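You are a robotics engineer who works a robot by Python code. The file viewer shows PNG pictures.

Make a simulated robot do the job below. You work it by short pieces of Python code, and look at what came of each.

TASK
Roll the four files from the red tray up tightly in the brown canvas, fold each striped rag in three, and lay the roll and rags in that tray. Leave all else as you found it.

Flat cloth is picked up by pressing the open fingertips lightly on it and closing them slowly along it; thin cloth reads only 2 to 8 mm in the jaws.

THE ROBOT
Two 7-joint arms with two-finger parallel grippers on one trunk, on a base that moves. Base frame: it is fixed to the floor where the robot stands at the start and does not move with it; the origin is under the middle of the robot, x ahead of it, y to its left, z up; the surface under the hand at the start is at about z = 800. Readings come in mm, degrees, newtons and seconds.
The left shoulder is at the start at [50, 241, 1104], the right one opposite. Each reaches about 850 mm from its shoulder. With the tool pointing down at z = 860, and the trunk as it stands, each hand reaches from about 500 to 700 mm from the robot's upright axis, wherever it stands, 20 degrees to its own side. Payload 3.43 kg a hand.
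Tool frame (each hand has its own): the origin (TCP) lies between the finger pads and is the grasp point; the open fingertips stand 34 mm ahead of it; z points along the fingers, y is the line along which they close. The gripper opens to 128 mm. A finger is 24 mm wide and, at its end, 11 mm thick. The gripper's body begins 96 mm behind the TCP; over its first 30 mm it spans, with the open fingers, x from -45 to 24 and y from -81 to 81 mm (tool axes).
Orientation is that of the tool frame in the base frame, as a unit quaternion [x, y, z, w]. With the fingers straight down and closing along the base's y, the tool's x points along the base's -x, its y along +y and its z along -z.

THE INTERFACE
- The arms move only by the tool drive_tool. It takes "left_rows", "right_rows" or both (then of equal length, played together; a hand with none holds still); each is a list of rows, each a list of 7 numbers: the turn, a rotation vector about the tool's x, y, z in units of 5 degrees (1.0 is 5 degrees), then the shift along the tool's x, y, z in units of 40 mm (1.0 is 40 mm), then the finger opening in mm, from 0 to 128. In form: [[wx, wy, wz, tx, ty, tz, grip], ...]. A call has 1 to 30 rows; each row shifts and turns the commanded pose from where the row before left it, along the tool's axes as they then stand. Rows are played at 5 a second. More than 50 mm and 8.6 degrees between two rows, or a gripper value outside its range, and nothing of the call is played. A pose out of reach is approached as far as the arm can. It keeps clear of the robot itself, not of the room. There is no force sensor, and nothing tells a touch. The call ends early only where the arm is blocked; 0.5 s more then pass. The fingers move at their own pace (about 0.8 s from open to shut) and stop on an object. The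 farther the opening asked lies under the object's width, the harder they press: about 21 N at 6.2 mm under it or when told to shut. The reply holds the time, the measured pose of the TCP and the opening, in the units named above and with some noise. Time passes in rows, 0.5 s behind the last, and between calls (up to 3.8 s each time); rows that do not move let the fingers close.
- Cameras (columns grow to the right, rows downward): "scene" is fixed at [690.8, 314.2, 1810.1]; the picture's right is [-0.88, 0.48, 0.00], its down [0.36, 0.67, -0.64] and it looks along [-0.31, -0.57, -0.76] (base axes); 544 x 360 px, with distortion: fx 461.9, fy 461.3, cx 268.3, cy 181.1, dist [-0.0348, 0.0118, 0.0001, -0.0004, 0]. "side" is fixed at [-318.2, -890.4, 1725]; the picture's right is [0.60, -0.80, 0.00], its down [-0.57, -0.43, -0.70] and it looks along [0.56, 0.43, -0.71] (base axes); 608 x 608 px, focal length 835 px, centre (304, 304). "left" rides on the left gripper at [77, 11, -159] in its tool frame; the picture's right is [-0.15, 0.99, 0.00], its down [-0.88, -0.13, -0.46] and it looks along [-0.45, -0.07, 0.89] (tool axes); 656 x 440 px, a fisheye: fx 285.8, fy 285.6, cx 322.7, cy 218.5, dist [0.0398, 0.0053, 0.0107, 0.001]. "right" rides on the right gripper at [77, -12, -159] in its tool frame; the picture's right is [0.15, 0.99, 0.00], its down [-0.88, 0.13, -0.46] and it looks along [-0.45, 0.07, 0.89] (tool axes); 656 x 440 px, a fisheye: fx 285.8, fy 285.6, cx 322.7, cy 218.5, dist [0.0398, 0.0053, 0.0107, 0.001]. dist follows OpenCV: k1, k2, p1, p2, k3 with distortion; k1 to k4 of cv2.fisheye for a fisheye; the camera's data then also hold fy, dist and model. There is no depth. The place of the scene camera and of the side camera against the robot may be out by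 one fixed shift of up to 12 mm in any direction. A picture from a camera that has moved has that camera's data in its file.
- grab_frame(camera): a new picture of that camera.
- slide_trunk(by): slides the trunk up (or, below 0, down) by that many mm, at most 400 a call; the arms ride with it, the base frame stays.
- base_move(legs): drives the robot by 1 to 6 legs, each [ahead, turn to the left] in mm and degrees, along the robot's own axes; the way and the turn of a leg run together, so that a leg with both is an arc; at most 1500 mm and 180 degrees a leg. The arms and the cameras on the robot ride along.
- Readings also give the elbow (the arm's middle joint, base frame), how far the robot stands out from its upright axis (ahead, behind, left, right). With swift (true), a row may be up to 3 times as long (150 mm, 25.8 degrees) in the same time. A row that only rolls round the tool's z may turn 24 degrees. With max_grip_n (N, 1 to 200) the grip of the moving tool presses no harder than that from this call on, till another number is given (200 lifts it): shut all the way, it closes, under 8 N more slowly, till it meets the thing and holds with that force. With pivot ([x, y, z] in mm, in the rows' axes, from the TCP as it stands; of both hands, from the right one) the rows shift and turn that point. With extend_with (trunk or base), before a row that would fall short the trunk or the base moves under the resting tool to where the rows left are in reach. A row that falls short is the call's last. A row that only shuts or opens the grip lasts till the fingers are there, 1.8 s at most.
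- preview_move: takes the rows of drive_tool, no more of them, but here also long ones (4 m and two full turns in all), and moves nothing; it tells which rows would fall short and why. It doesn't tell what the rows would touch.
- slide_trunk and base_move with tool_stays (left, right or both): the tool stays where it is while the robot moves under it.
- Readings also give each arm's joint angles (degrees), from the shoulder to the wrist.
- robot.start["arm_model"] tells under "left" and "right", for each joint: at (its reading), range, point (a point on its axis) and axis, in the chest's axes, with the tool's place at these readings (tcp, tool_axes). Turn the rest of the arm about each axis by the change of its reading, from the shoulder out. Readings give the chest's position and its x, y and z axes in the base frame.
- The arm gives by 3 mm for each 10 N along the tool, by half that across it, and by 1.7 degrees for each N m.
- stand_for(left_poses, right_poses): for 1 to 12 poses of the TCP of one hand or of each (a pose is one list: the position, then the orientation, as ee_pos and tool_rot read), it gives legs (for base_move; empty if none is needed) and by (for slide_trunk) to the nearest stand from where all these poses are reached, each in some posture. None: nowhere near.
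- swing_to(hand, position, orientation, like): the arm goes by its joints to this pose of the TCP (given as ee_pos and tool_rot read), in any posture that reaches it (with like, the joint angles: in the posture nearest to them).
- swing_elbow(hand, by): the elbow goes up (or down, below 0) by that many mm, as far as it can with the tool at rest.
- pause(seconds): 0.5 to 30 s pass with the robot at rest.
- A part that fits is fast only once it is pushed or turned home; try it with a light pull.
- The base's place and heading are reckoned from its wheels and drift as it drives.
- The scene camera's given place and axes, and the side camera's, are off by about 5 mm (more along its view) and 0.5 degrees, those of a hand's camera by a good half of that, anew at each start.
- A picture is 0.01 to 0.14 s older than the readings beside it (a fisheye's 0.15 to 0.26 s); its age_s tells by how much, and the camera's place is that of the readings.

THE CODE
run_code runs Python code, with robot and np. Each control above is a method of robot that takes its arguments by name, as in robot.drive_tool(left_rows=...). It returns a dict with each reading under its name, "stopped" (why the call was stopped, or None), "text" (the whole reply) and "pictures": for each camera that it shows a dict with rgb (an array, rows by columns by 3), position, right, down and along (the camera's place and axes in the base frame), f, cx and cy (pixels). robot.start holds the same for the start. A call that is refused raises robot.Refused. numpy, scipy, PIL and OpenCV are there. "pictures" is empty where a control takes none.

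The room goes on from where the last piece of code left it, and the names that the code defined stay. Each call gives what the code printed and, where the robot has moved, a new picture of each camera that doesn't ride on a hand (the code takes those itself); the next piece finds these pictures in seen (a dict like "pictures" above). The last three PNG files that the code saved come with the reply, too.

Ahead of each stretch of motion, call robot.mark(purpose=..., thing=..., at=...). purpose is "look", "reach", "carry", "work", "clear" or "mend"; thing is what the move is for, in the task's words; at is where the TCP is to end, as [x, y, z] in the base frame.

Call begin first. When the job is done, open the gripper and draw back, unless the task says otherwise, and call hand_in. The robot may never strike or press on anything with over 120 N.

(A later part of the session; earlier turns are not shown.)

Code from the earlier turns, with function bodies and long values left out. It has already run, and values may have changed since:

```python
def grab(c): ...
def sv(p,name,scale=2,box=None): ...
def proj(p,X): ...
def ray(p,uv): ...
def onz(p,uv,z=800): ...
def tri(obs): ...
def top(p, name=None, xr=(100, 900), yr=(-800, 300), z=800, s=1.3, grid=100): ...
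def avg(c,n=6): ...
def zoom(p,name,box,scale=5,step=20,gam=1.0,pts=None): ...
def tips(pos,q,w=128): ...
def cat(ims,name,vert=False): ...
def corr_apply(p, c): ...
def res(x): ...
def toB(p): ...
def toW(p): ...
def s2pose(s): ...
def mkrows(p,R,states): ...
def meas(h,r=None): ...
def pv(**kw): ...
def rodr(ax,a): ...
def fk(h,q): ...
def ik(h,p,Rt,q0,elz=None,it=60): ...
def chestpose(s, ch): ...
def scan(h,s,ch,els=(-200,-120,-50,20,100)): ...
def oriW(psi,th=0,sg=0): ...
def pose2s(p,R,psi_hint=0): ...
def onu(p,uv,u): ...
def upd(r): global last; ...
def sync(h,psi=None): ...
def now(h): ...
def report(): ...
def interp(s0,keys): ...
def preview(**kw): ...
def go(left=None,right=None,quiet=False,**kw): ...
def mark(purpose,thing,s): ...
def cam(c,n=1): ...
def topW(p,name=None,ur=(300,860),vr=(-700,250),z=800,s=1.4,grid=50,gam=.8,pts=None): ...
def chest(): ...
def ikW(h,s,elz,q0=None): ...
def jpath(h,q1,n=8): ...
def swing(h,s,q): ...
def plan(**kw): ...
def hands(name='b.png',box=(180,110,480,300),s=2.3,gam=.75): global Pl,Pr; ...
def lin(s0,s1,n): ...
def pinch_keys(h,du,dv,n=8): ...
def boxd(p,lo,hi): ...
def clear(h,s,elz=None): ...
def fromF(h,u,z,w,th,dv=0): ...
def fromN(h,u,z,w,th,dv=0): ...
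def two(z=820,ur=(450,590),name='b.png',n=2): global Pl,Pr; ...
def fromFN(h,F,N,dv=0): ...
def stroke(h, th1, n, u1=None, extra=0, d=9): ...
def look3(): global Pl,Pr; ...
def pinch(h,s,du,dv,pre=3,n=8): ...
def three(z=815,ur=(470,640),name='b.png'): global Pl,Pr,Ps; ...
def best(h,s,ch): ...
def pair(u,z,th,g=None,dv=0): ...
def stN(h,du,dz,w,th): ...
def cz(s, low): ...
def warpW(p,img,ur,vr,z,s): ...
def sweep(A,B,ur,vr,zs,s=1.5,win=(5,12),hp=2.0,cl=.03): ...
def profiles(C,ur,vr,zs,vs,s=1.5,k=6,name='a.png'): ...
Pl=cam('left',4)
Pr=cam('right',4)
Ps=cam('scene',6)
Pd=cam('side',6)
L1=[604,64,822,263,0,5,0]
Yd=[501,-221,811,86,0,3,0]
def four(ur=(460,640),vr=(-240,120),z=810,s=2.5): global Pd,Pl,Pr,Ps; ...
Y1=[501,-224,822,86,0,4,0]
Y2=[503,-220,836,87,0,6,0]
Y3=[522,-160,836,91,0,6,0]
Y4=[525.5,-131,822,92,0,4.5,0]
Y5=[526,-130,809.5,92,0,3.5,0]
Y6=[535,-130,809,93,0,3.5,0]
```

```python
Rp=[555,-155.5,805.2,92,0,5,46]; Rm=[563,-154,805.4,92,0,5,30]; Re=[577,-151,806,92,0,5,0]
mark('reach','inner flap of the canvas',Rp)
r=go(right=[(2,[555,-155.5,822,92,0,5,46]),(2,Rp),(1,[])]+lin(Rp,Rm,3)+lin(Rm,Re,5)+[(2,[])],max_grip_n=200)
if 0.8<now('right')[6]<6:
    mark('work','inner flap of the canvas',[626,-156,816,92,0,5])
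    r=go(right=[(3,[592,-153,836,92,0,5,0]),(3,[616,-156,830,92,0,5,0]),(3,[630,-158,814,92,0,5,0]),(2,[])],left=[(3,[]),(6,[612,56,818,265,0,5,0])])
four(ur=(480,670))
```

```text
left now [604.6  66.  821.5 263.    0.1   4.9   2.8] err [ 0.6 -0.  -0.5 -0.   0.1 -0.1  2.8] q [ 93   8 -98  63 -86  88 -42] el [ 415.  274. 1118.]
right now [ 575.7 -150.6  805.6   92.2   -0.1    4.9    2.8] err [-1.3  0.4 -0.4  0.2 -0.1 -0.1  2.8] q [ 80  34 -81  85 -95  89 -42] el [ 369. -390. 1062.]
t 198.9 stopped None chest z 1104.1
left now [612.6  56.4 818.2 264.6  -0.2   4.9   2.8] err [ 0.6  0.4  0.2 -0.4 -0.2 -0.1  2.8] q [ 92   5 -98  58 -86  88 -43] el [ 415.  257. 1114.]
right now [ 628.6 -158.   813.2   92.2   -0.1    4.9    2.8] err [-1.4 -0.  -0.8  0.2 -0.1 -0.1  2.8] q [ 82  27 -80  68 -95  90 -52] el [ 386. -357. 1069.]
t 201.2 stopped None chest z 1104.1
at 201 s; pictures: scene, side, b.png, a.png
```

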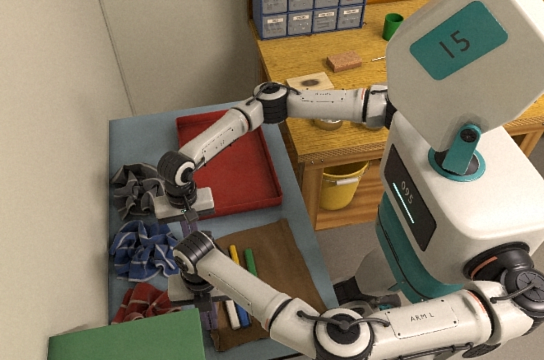

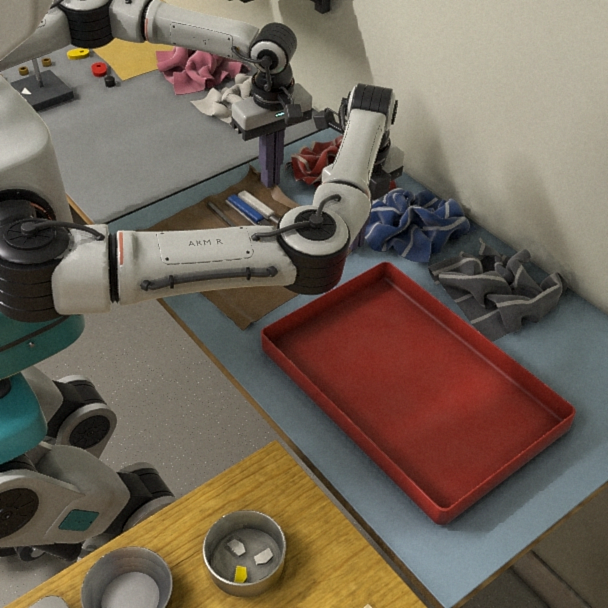

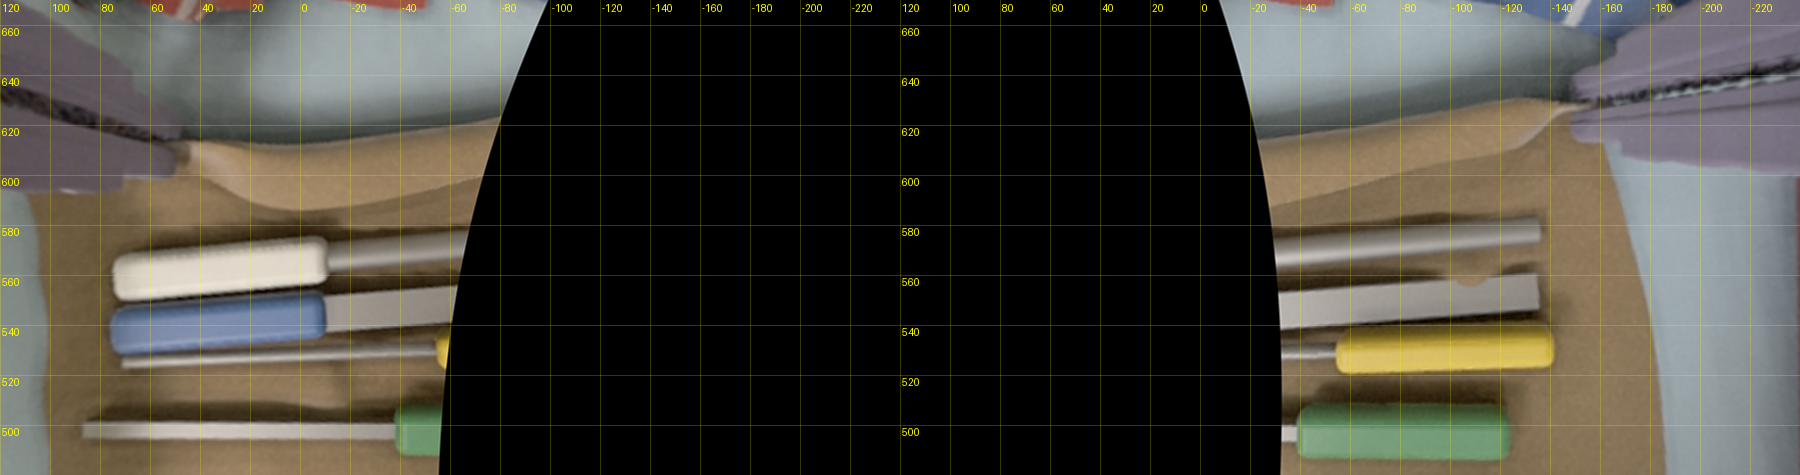

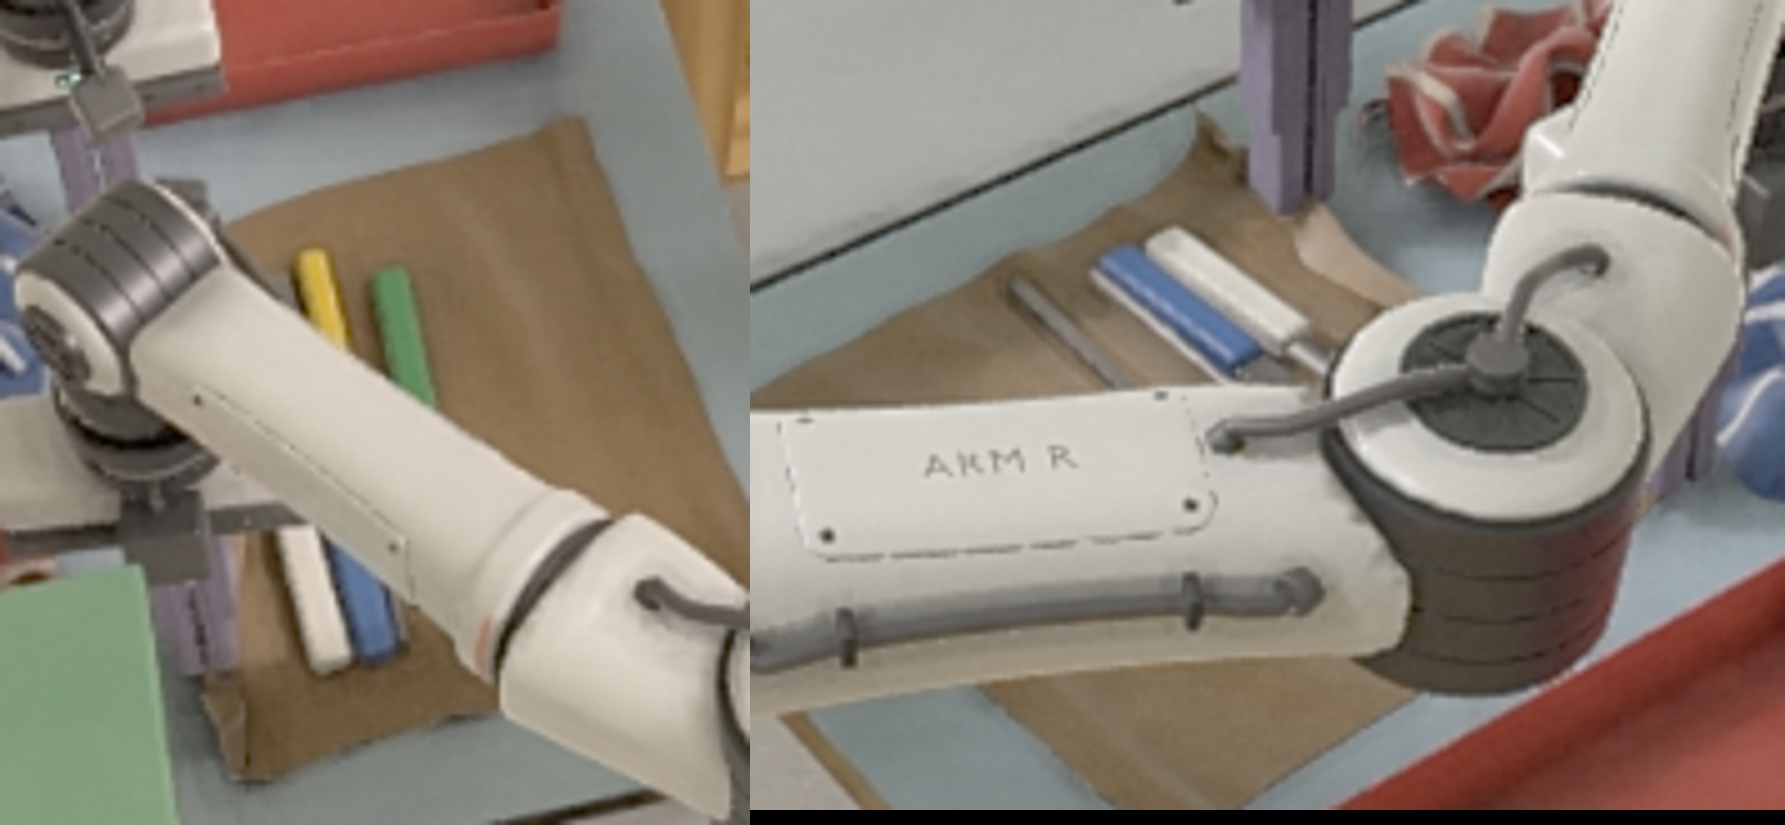

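```python
cat([topW(p,None,ur=(270,660),vr=(-240,160),z=802,s=2.2,grid=20,gam=.6) for p in(Ps,Pd)],'a.png',False)
cat([topW(p,None,ur=(270,660),vr=(-240,160),z=802,s=2.2,grid=20,gam=.6) for p in(Pl,Pr)],'b.png',False)
zoom(cam('right',8),'c.png',(150,130,330,290),6,0,.7)
```

```text
at 201 s; pictures: a.png, b.png, c.png
```

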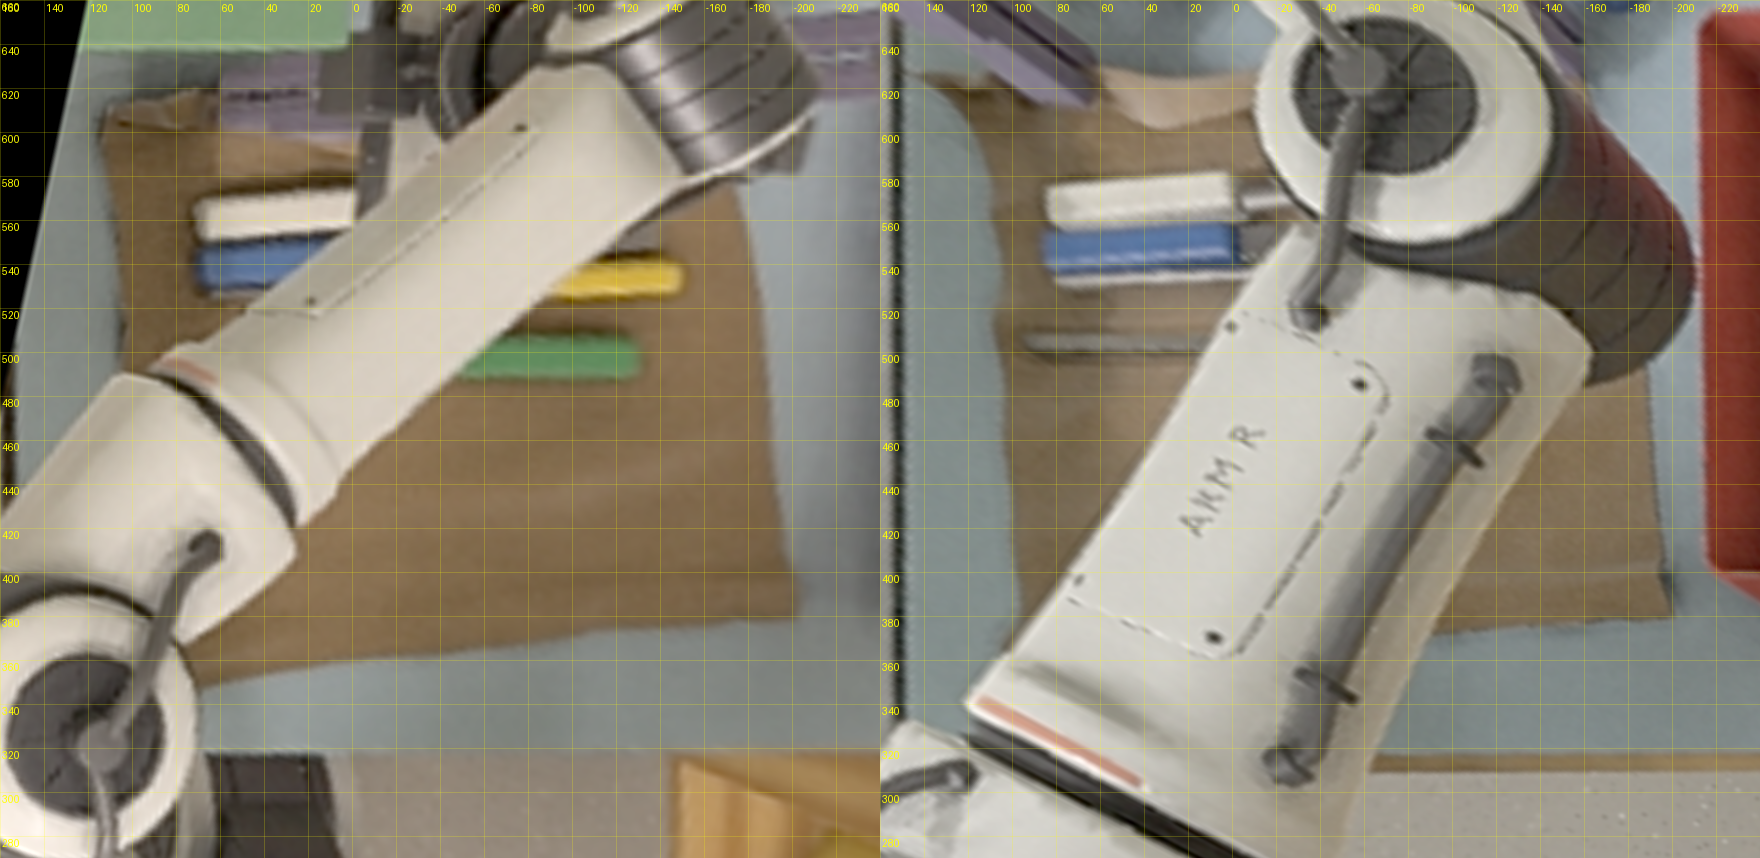

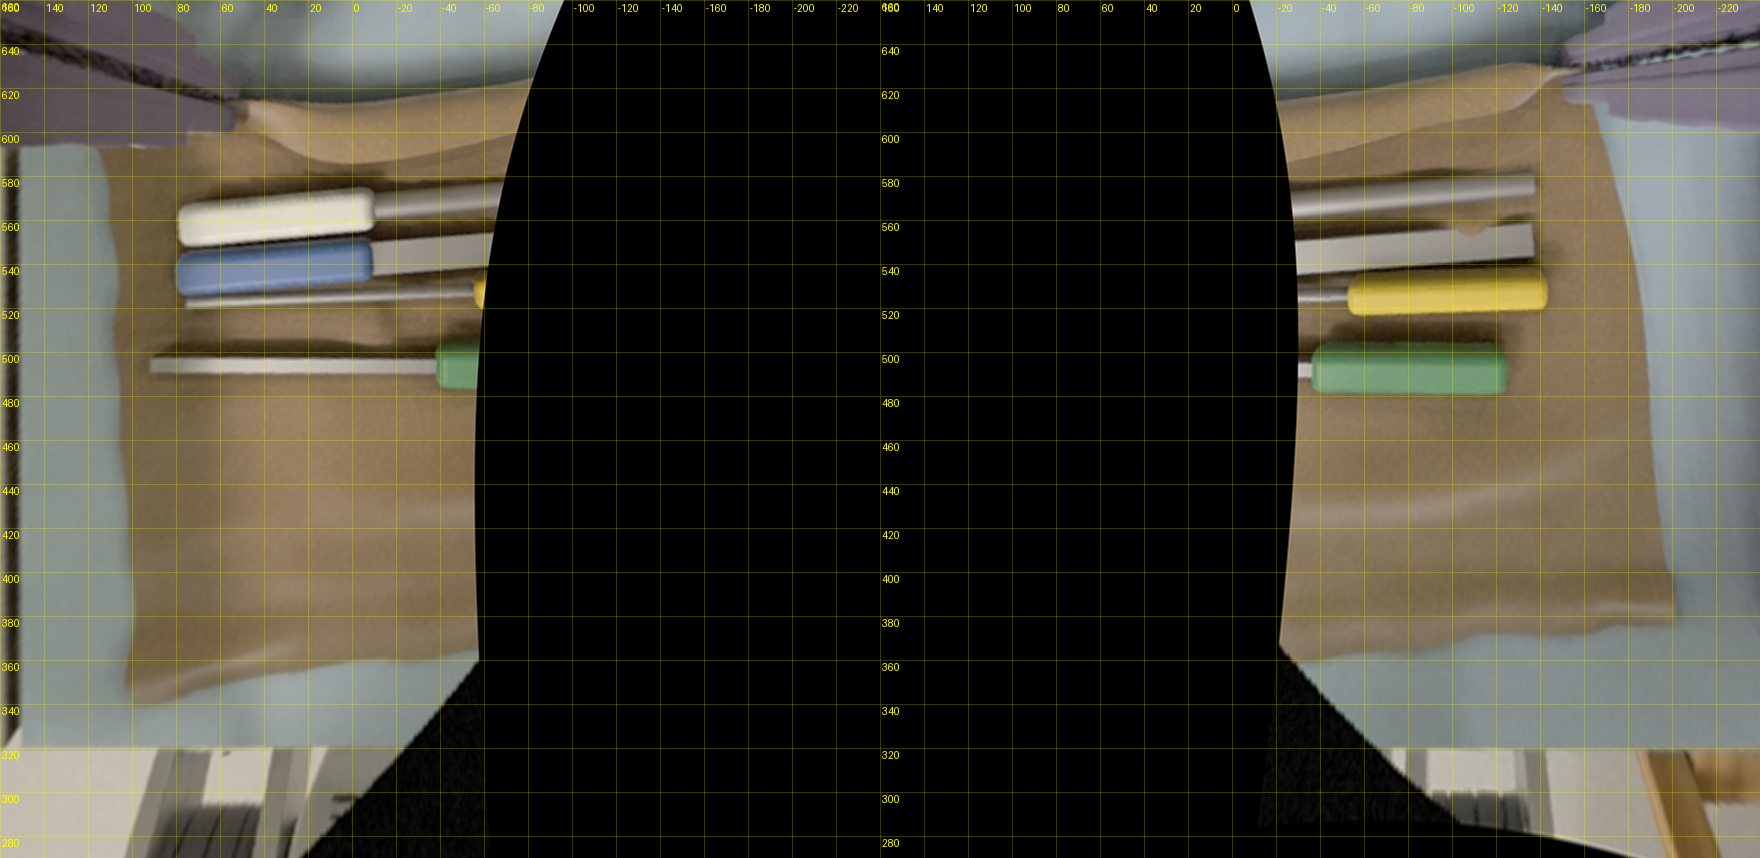

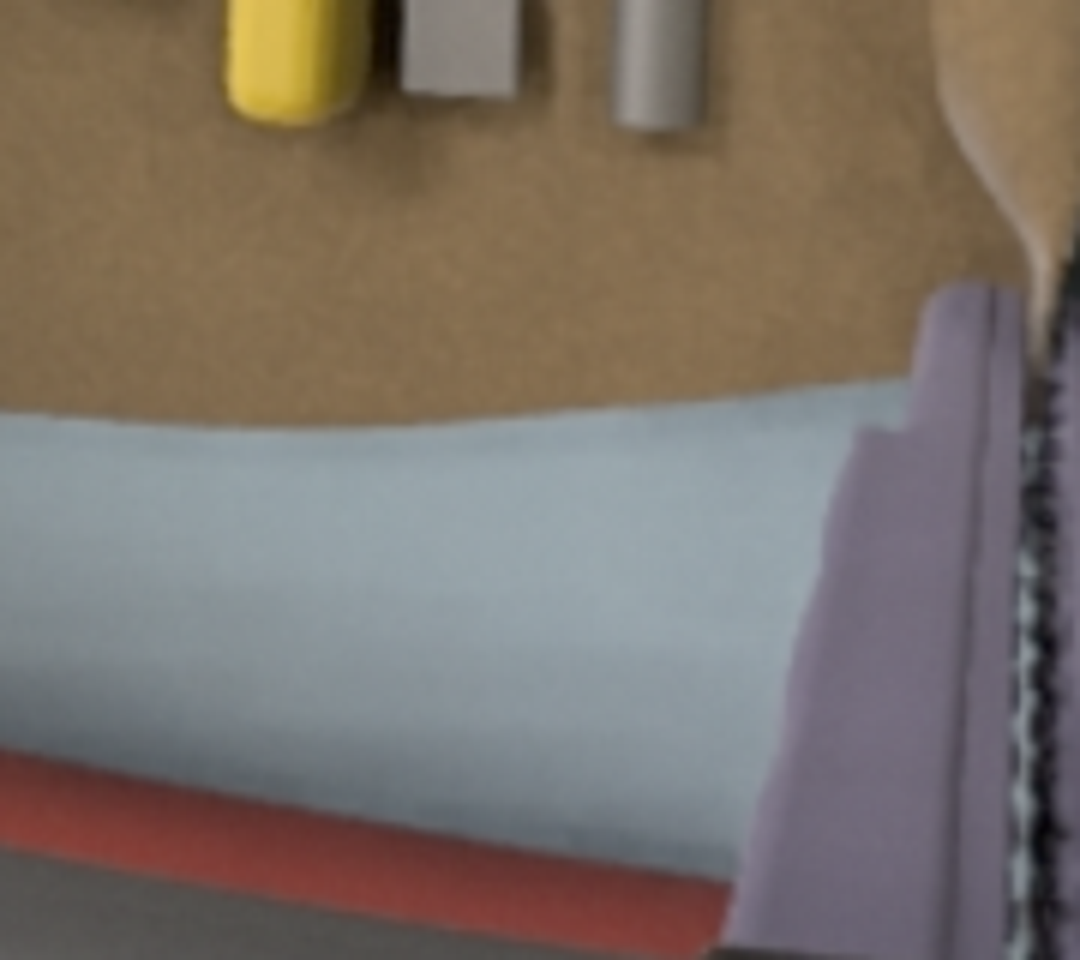

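```python
mark('clear','inner flap of the canvas',[640,-150,850,92,0,5])
Ga=[530,-112,856,91,0,14,32]; Gb=[497.8,-105,826,90,0,18,32]; Gc=[497.8,-105,809.6,90,0,18,32]
r=go(right=[(2,[636,-156,814,92,0,5,20]),(2,[646,-150,818,92,0,5,22]),(3,[636,-146,862,92,0,7,28])],quiet=True)
mark('reach','green file',Gc)
r=go(right=[(4,Ga),(3,Gb),(2,[])])
four(ur=(480,670))
```

```text
left now [612.5  56.5 818.1 264.7  -0.2   4.9   2.8] err [ 0.5  0.5  0.1 -0.3 -0.2 -0.1  2.8] q [ 92   5 -98  58 -86  88 -43] el [ 415.  257. 1114.]
right now [ 496.8 -104.8  825.7   89.9    0.1   17.9   31.8] err [-1.   0.2 -0.3 -0.1  0.1 -0.1 -0.2] q [ 76  45 -76 107 -90  81 -30] el [ 331. -438. 1050.]
t 205.2 stopped None chest z 1103.8
at 205 s; pictures: scene, side, b.png, a.png
```

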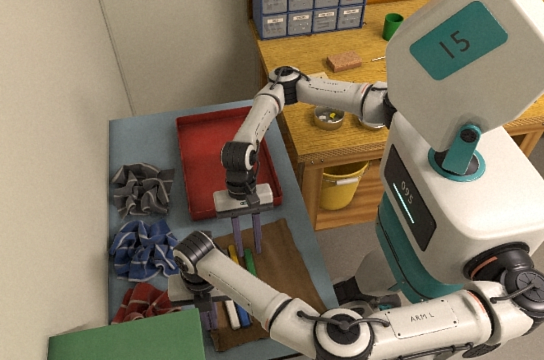

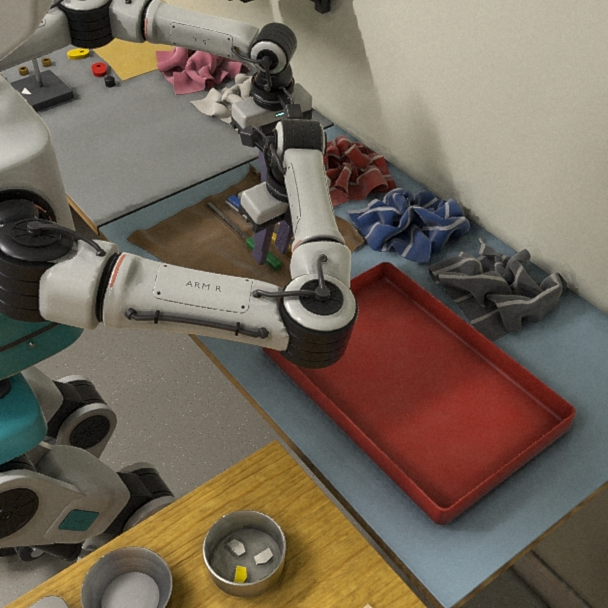

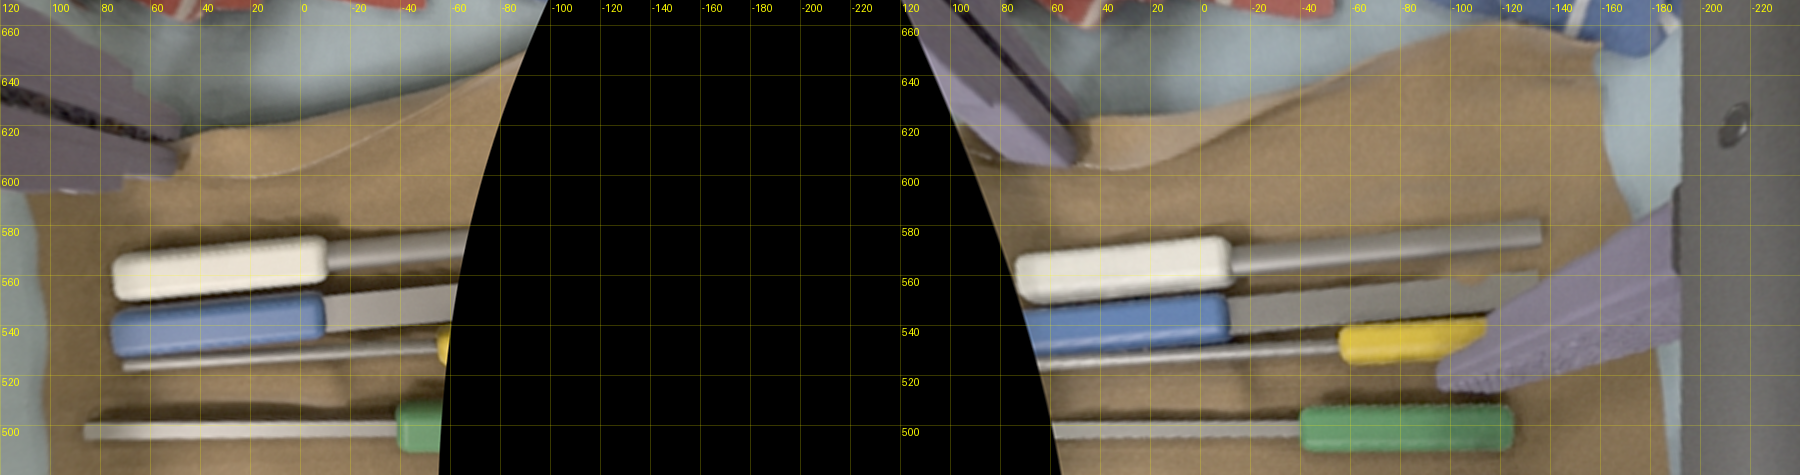

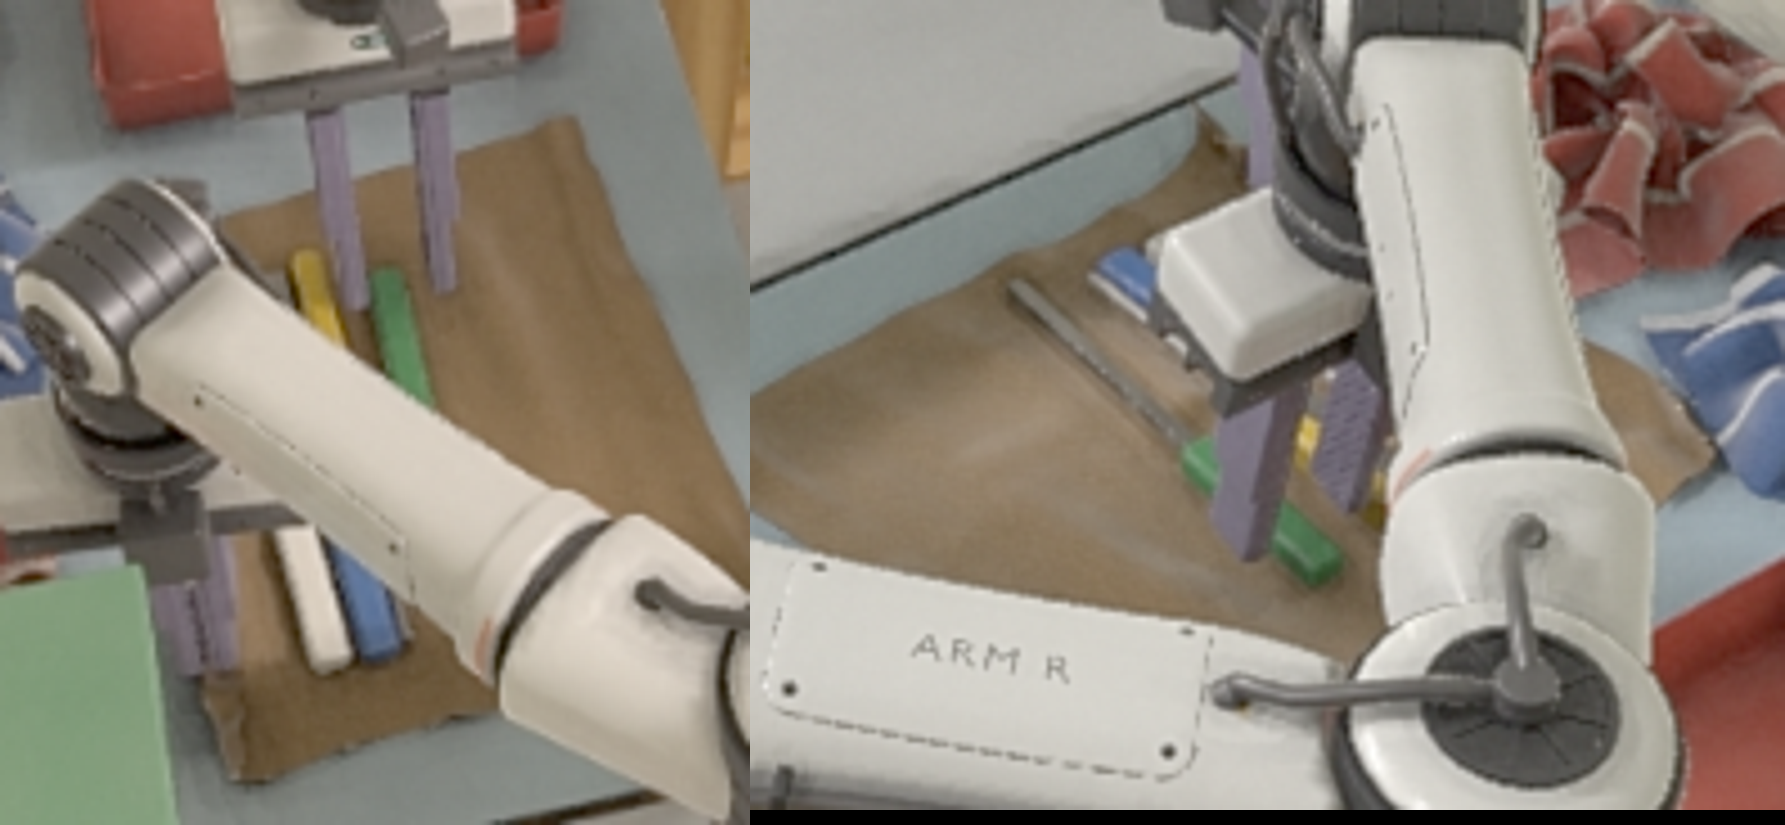

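```python
Gc=[499.4,-105,809.6,90,0,18,28]
r=go(right=[(2,Gc),(3,Gc[:6]+[0]),(2,[])],max_grip_n=25)
w=now('right')[6]
if 14<w<21:
    Gd=[562.5,-119,819.5,93.9,0,19.2,0]
    mark('carry','green file',Gd)
    r=go(right=[(3,[503,-106,836,90.5,0,19.5,0]),(4,[556,-118,840,93.6,0,20,0]),(3,Gd),(2,[])])
four(ur=(480,670),z=815)
```

```text
left now [612.6  56.4 818.1 264.6  -0.2   4.9   2.8] err [ 0.6  0.4  0.1 -0.4 -0.2 -0.1  2.8] q [ 92   5 -98  58 -86  88 -43] el [ 415.  257. 1114.]
right now [ 498.1 -104.9  808.7   89.9    0.    18.    17.2] err [-1.3  0.1 -0.9 -0.1  0.  -0.  17.2] q [ 74  44 -77 106 -91  79 -31] el [ 330. -437. 1043.]
t 207.7 stopped None chest z 1103.8
left now [612.5  56.5 818.2 264.6  -0.1   4.9   2.8] err [ 0.5  0.5  0.2 -0.4 -0.1 -0.1  2.8] q [ 92   5 -98  58 -86  88 -43] el [ 415.  257. 1114.]
right now [ 562.9 -118.7  822.6   93.7    0.3   19.5   17.2] err [ 0.4  0.3  3.1 -0.2  0.3  0.3 17.2] q [ 76  40 -74  90 -88  82 -46] el [ 348. -417. 1048.]
t 210.2 stopped None chest z 1104.0
at 210 s; pictures: scene, side, b.png, a.png
```

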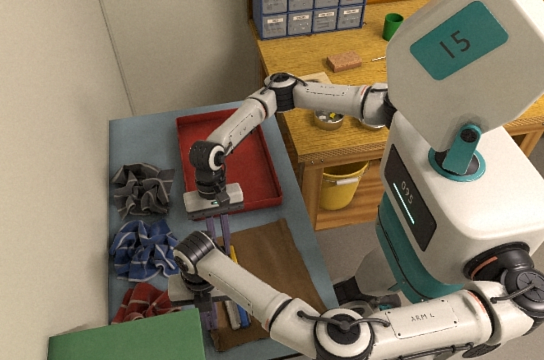

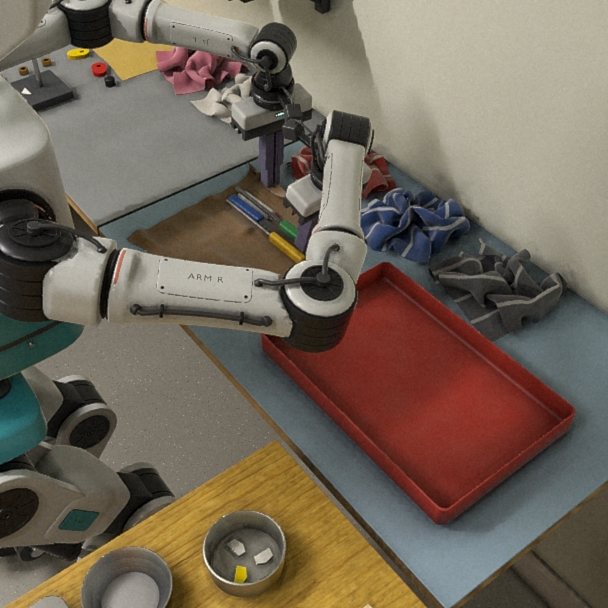

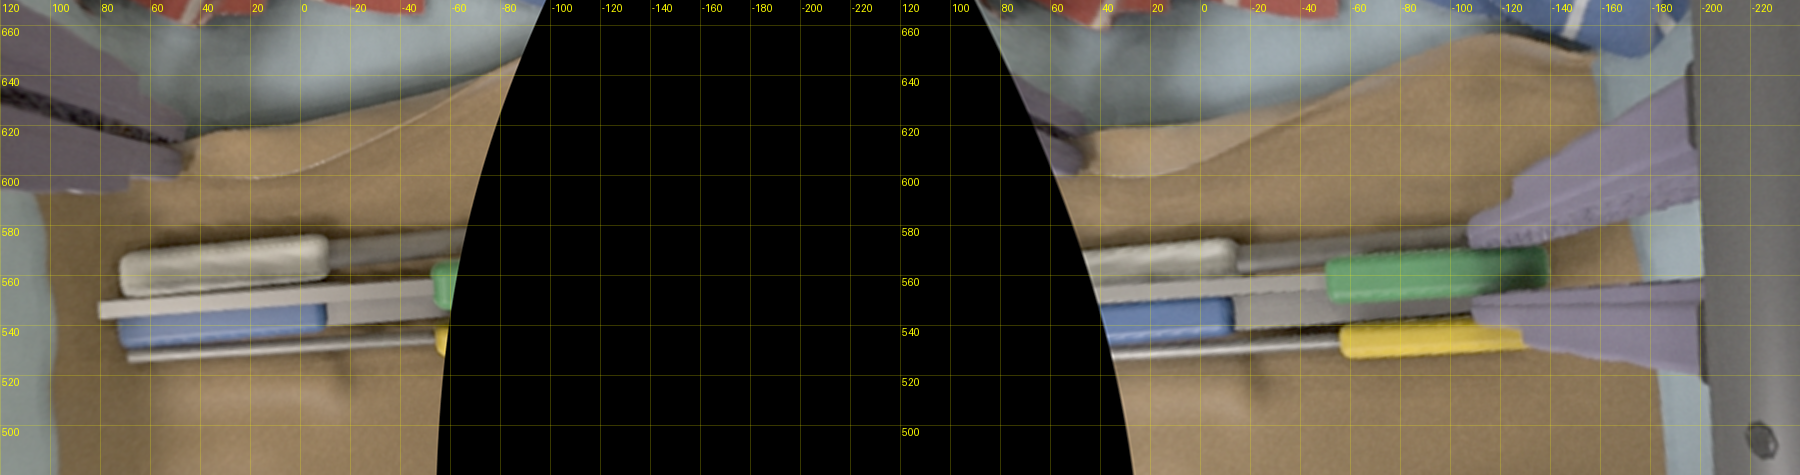

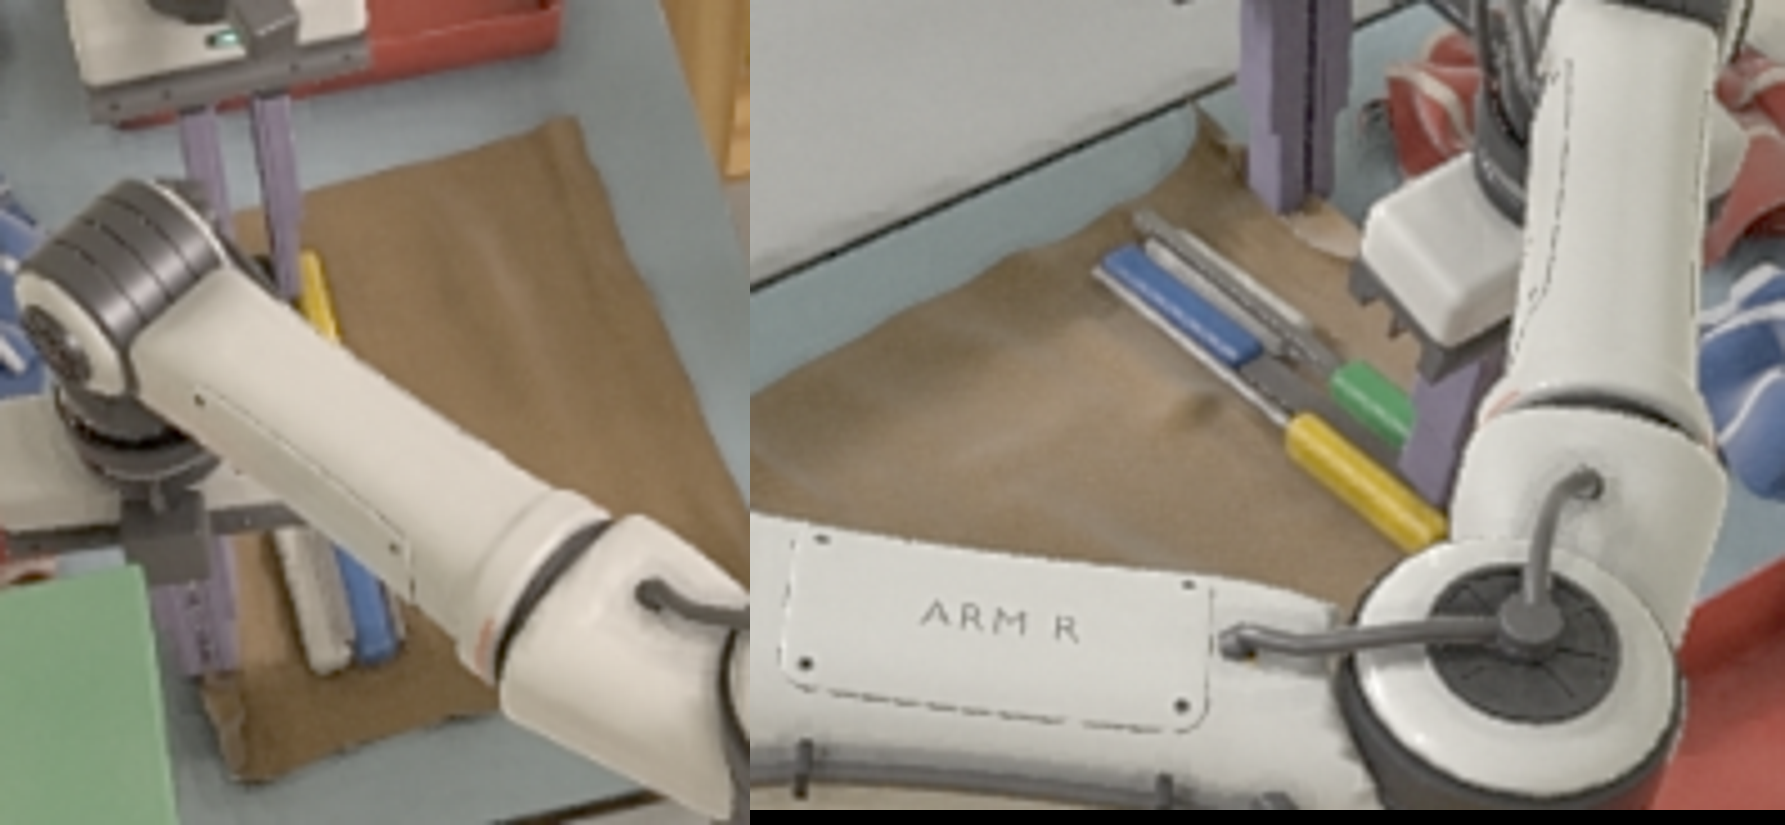

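```python
Ge=[566.5,-119,824,94.8,0,18.8,0]; Gf=[566.5,-119.5,817.5,94.8,0,18.5,0]
r=go(right=[(2,Ge),(3,Gf),(1,[])],max_grip_n=25)
mark('clear','green file',[570,-122,845,94,0,16])
r=go(right=[(2,[568,-119.5,817.5,94.8,0,18.5,23]),(1,[]),(3,[570,-124,848,94,0,16,28])],quiet=True)
mark('reach','inner flap of the canvas',[636,-122,836,94,0,12])
r=go(right=[(4,[632,-122,846,94,0,12,38]),(2,[])])
four(ur=(480,690),z=808)
```

```text
left now [612.1  56.5 818.1 264.6  -0.2   4.9   2.8] err [ 0.1  0.5  0.1 -0.4 -0.2 -0.1  2.8] q [ 92   5 -98  58 -86  88 -43] el [ 415.  257. 1114.]
right now [ 565.4 -119.8  816.7   94.8    0.2   18.5   17.2] err [-1.1 -0.3 -0.8 -0.   0.2 -0.  17.2] q [ 76  39 -75  89 -89  82 -47] el [ 350. -415. 1047.]
t 211.8 stopped None chest z 1103.7
left now [612.3  56.4 818.1 264.6  -0.1   4.9   2.8] err [ 0.3  0.4  0.1 -0.4 -0.1 -0.1  2.8] q [ 92   5 -98  58 -86  88 -43] el [ 415.  257. 1114.]
right now [ 630.4 -121.7  845.1   94.2    0.    12.    38. ] err [-1.6  0.3 -0.9  0.2  0.   0.   0. ] q [ 83  26 -77  68 -90  89 -54] el [ 389. -354. 1075.]
t 215.6 stopped None chest z 1103.8
at 216 s; pictures: scene, side, b.png, a.png
```

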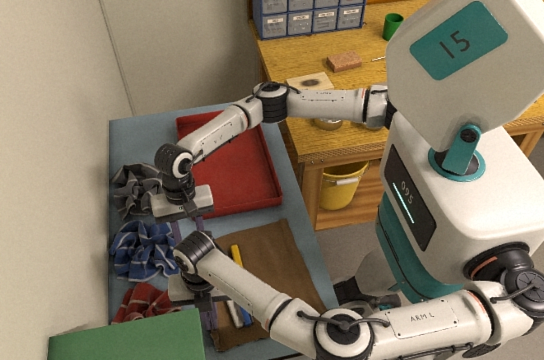

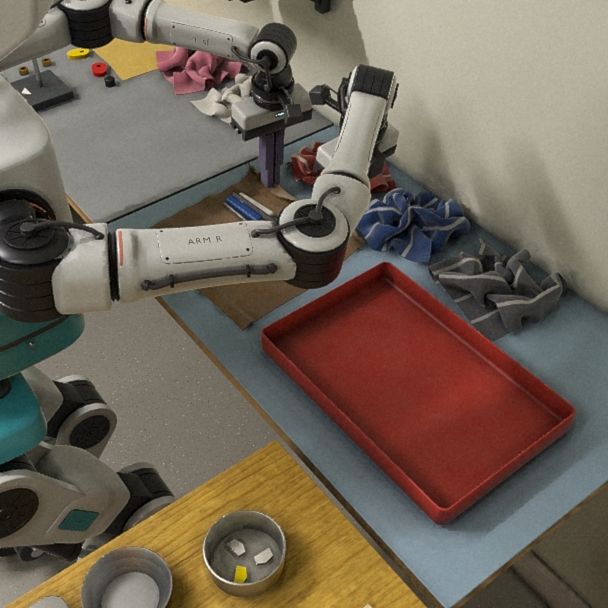

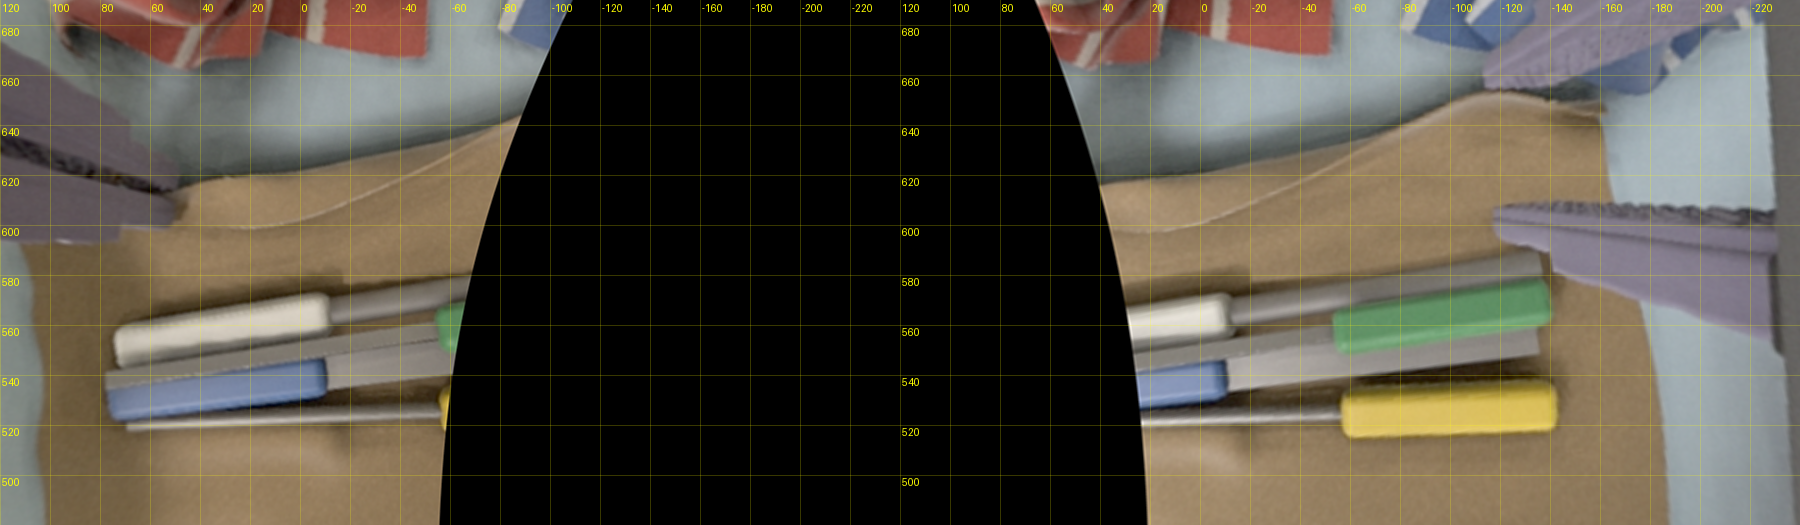

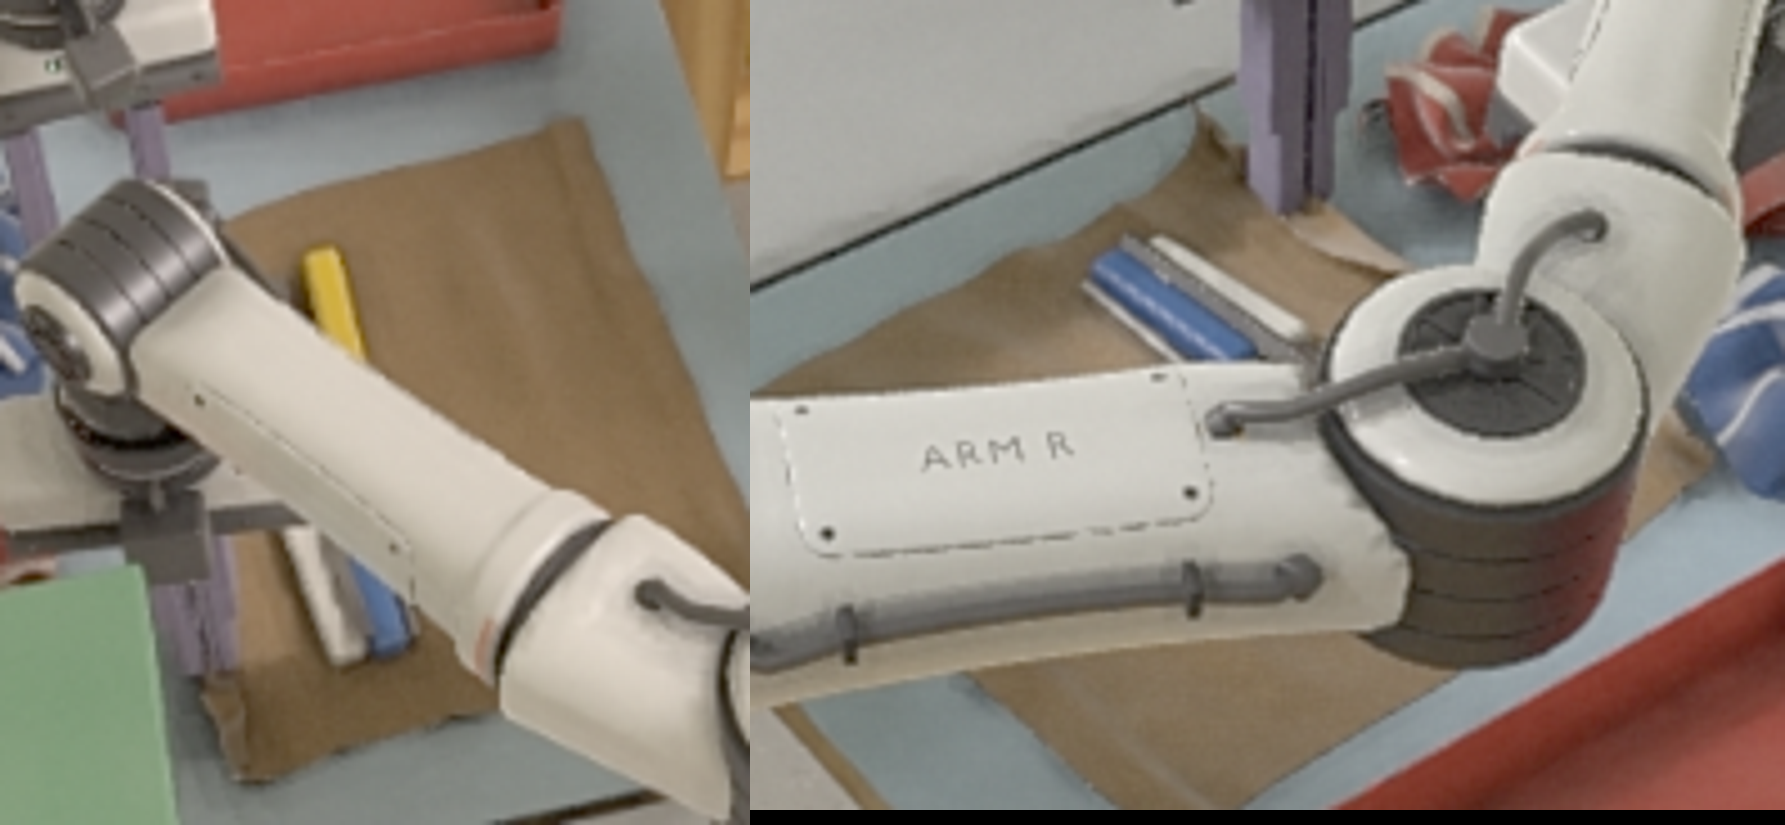

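```python
S0=[554,-121,0,95,0,11,80]; S0[2]=cz(S0,803.2); S1=list(S0); S1[0]=558; S1[6]=43
mark('work','four files',S1)
r=go(right=[(4,[556,-121,838,95,0,11,80]),(3,S0)]+lin(S0,S1,7)+[(3,[])],max_grip_n=5)
four(ur=(480,690),z=810)
```

```text
left now [612.4  56.4 818.1 264.6  -0.1   4.9   2.8] err [ 0.4  0.4  0.1 -0.4 -0.1 -0.1  2.8] q [ 92   5 -98  58 -86  88 -43] el [ 415.  257. 1115.]
right now [ 556.7 -121.   805.6   95.1    0.    11.    47.2] err [-1.3 -0.  -0.7  0.1  0.  -0.   4.2] q [ 78  36 -80  90 -93  85 -42] el [ 361. -400. 1055.]
t 225.5 stopped None chest z 1104.4
at 226 s; pictures: scene, side, b.png, a.png
```

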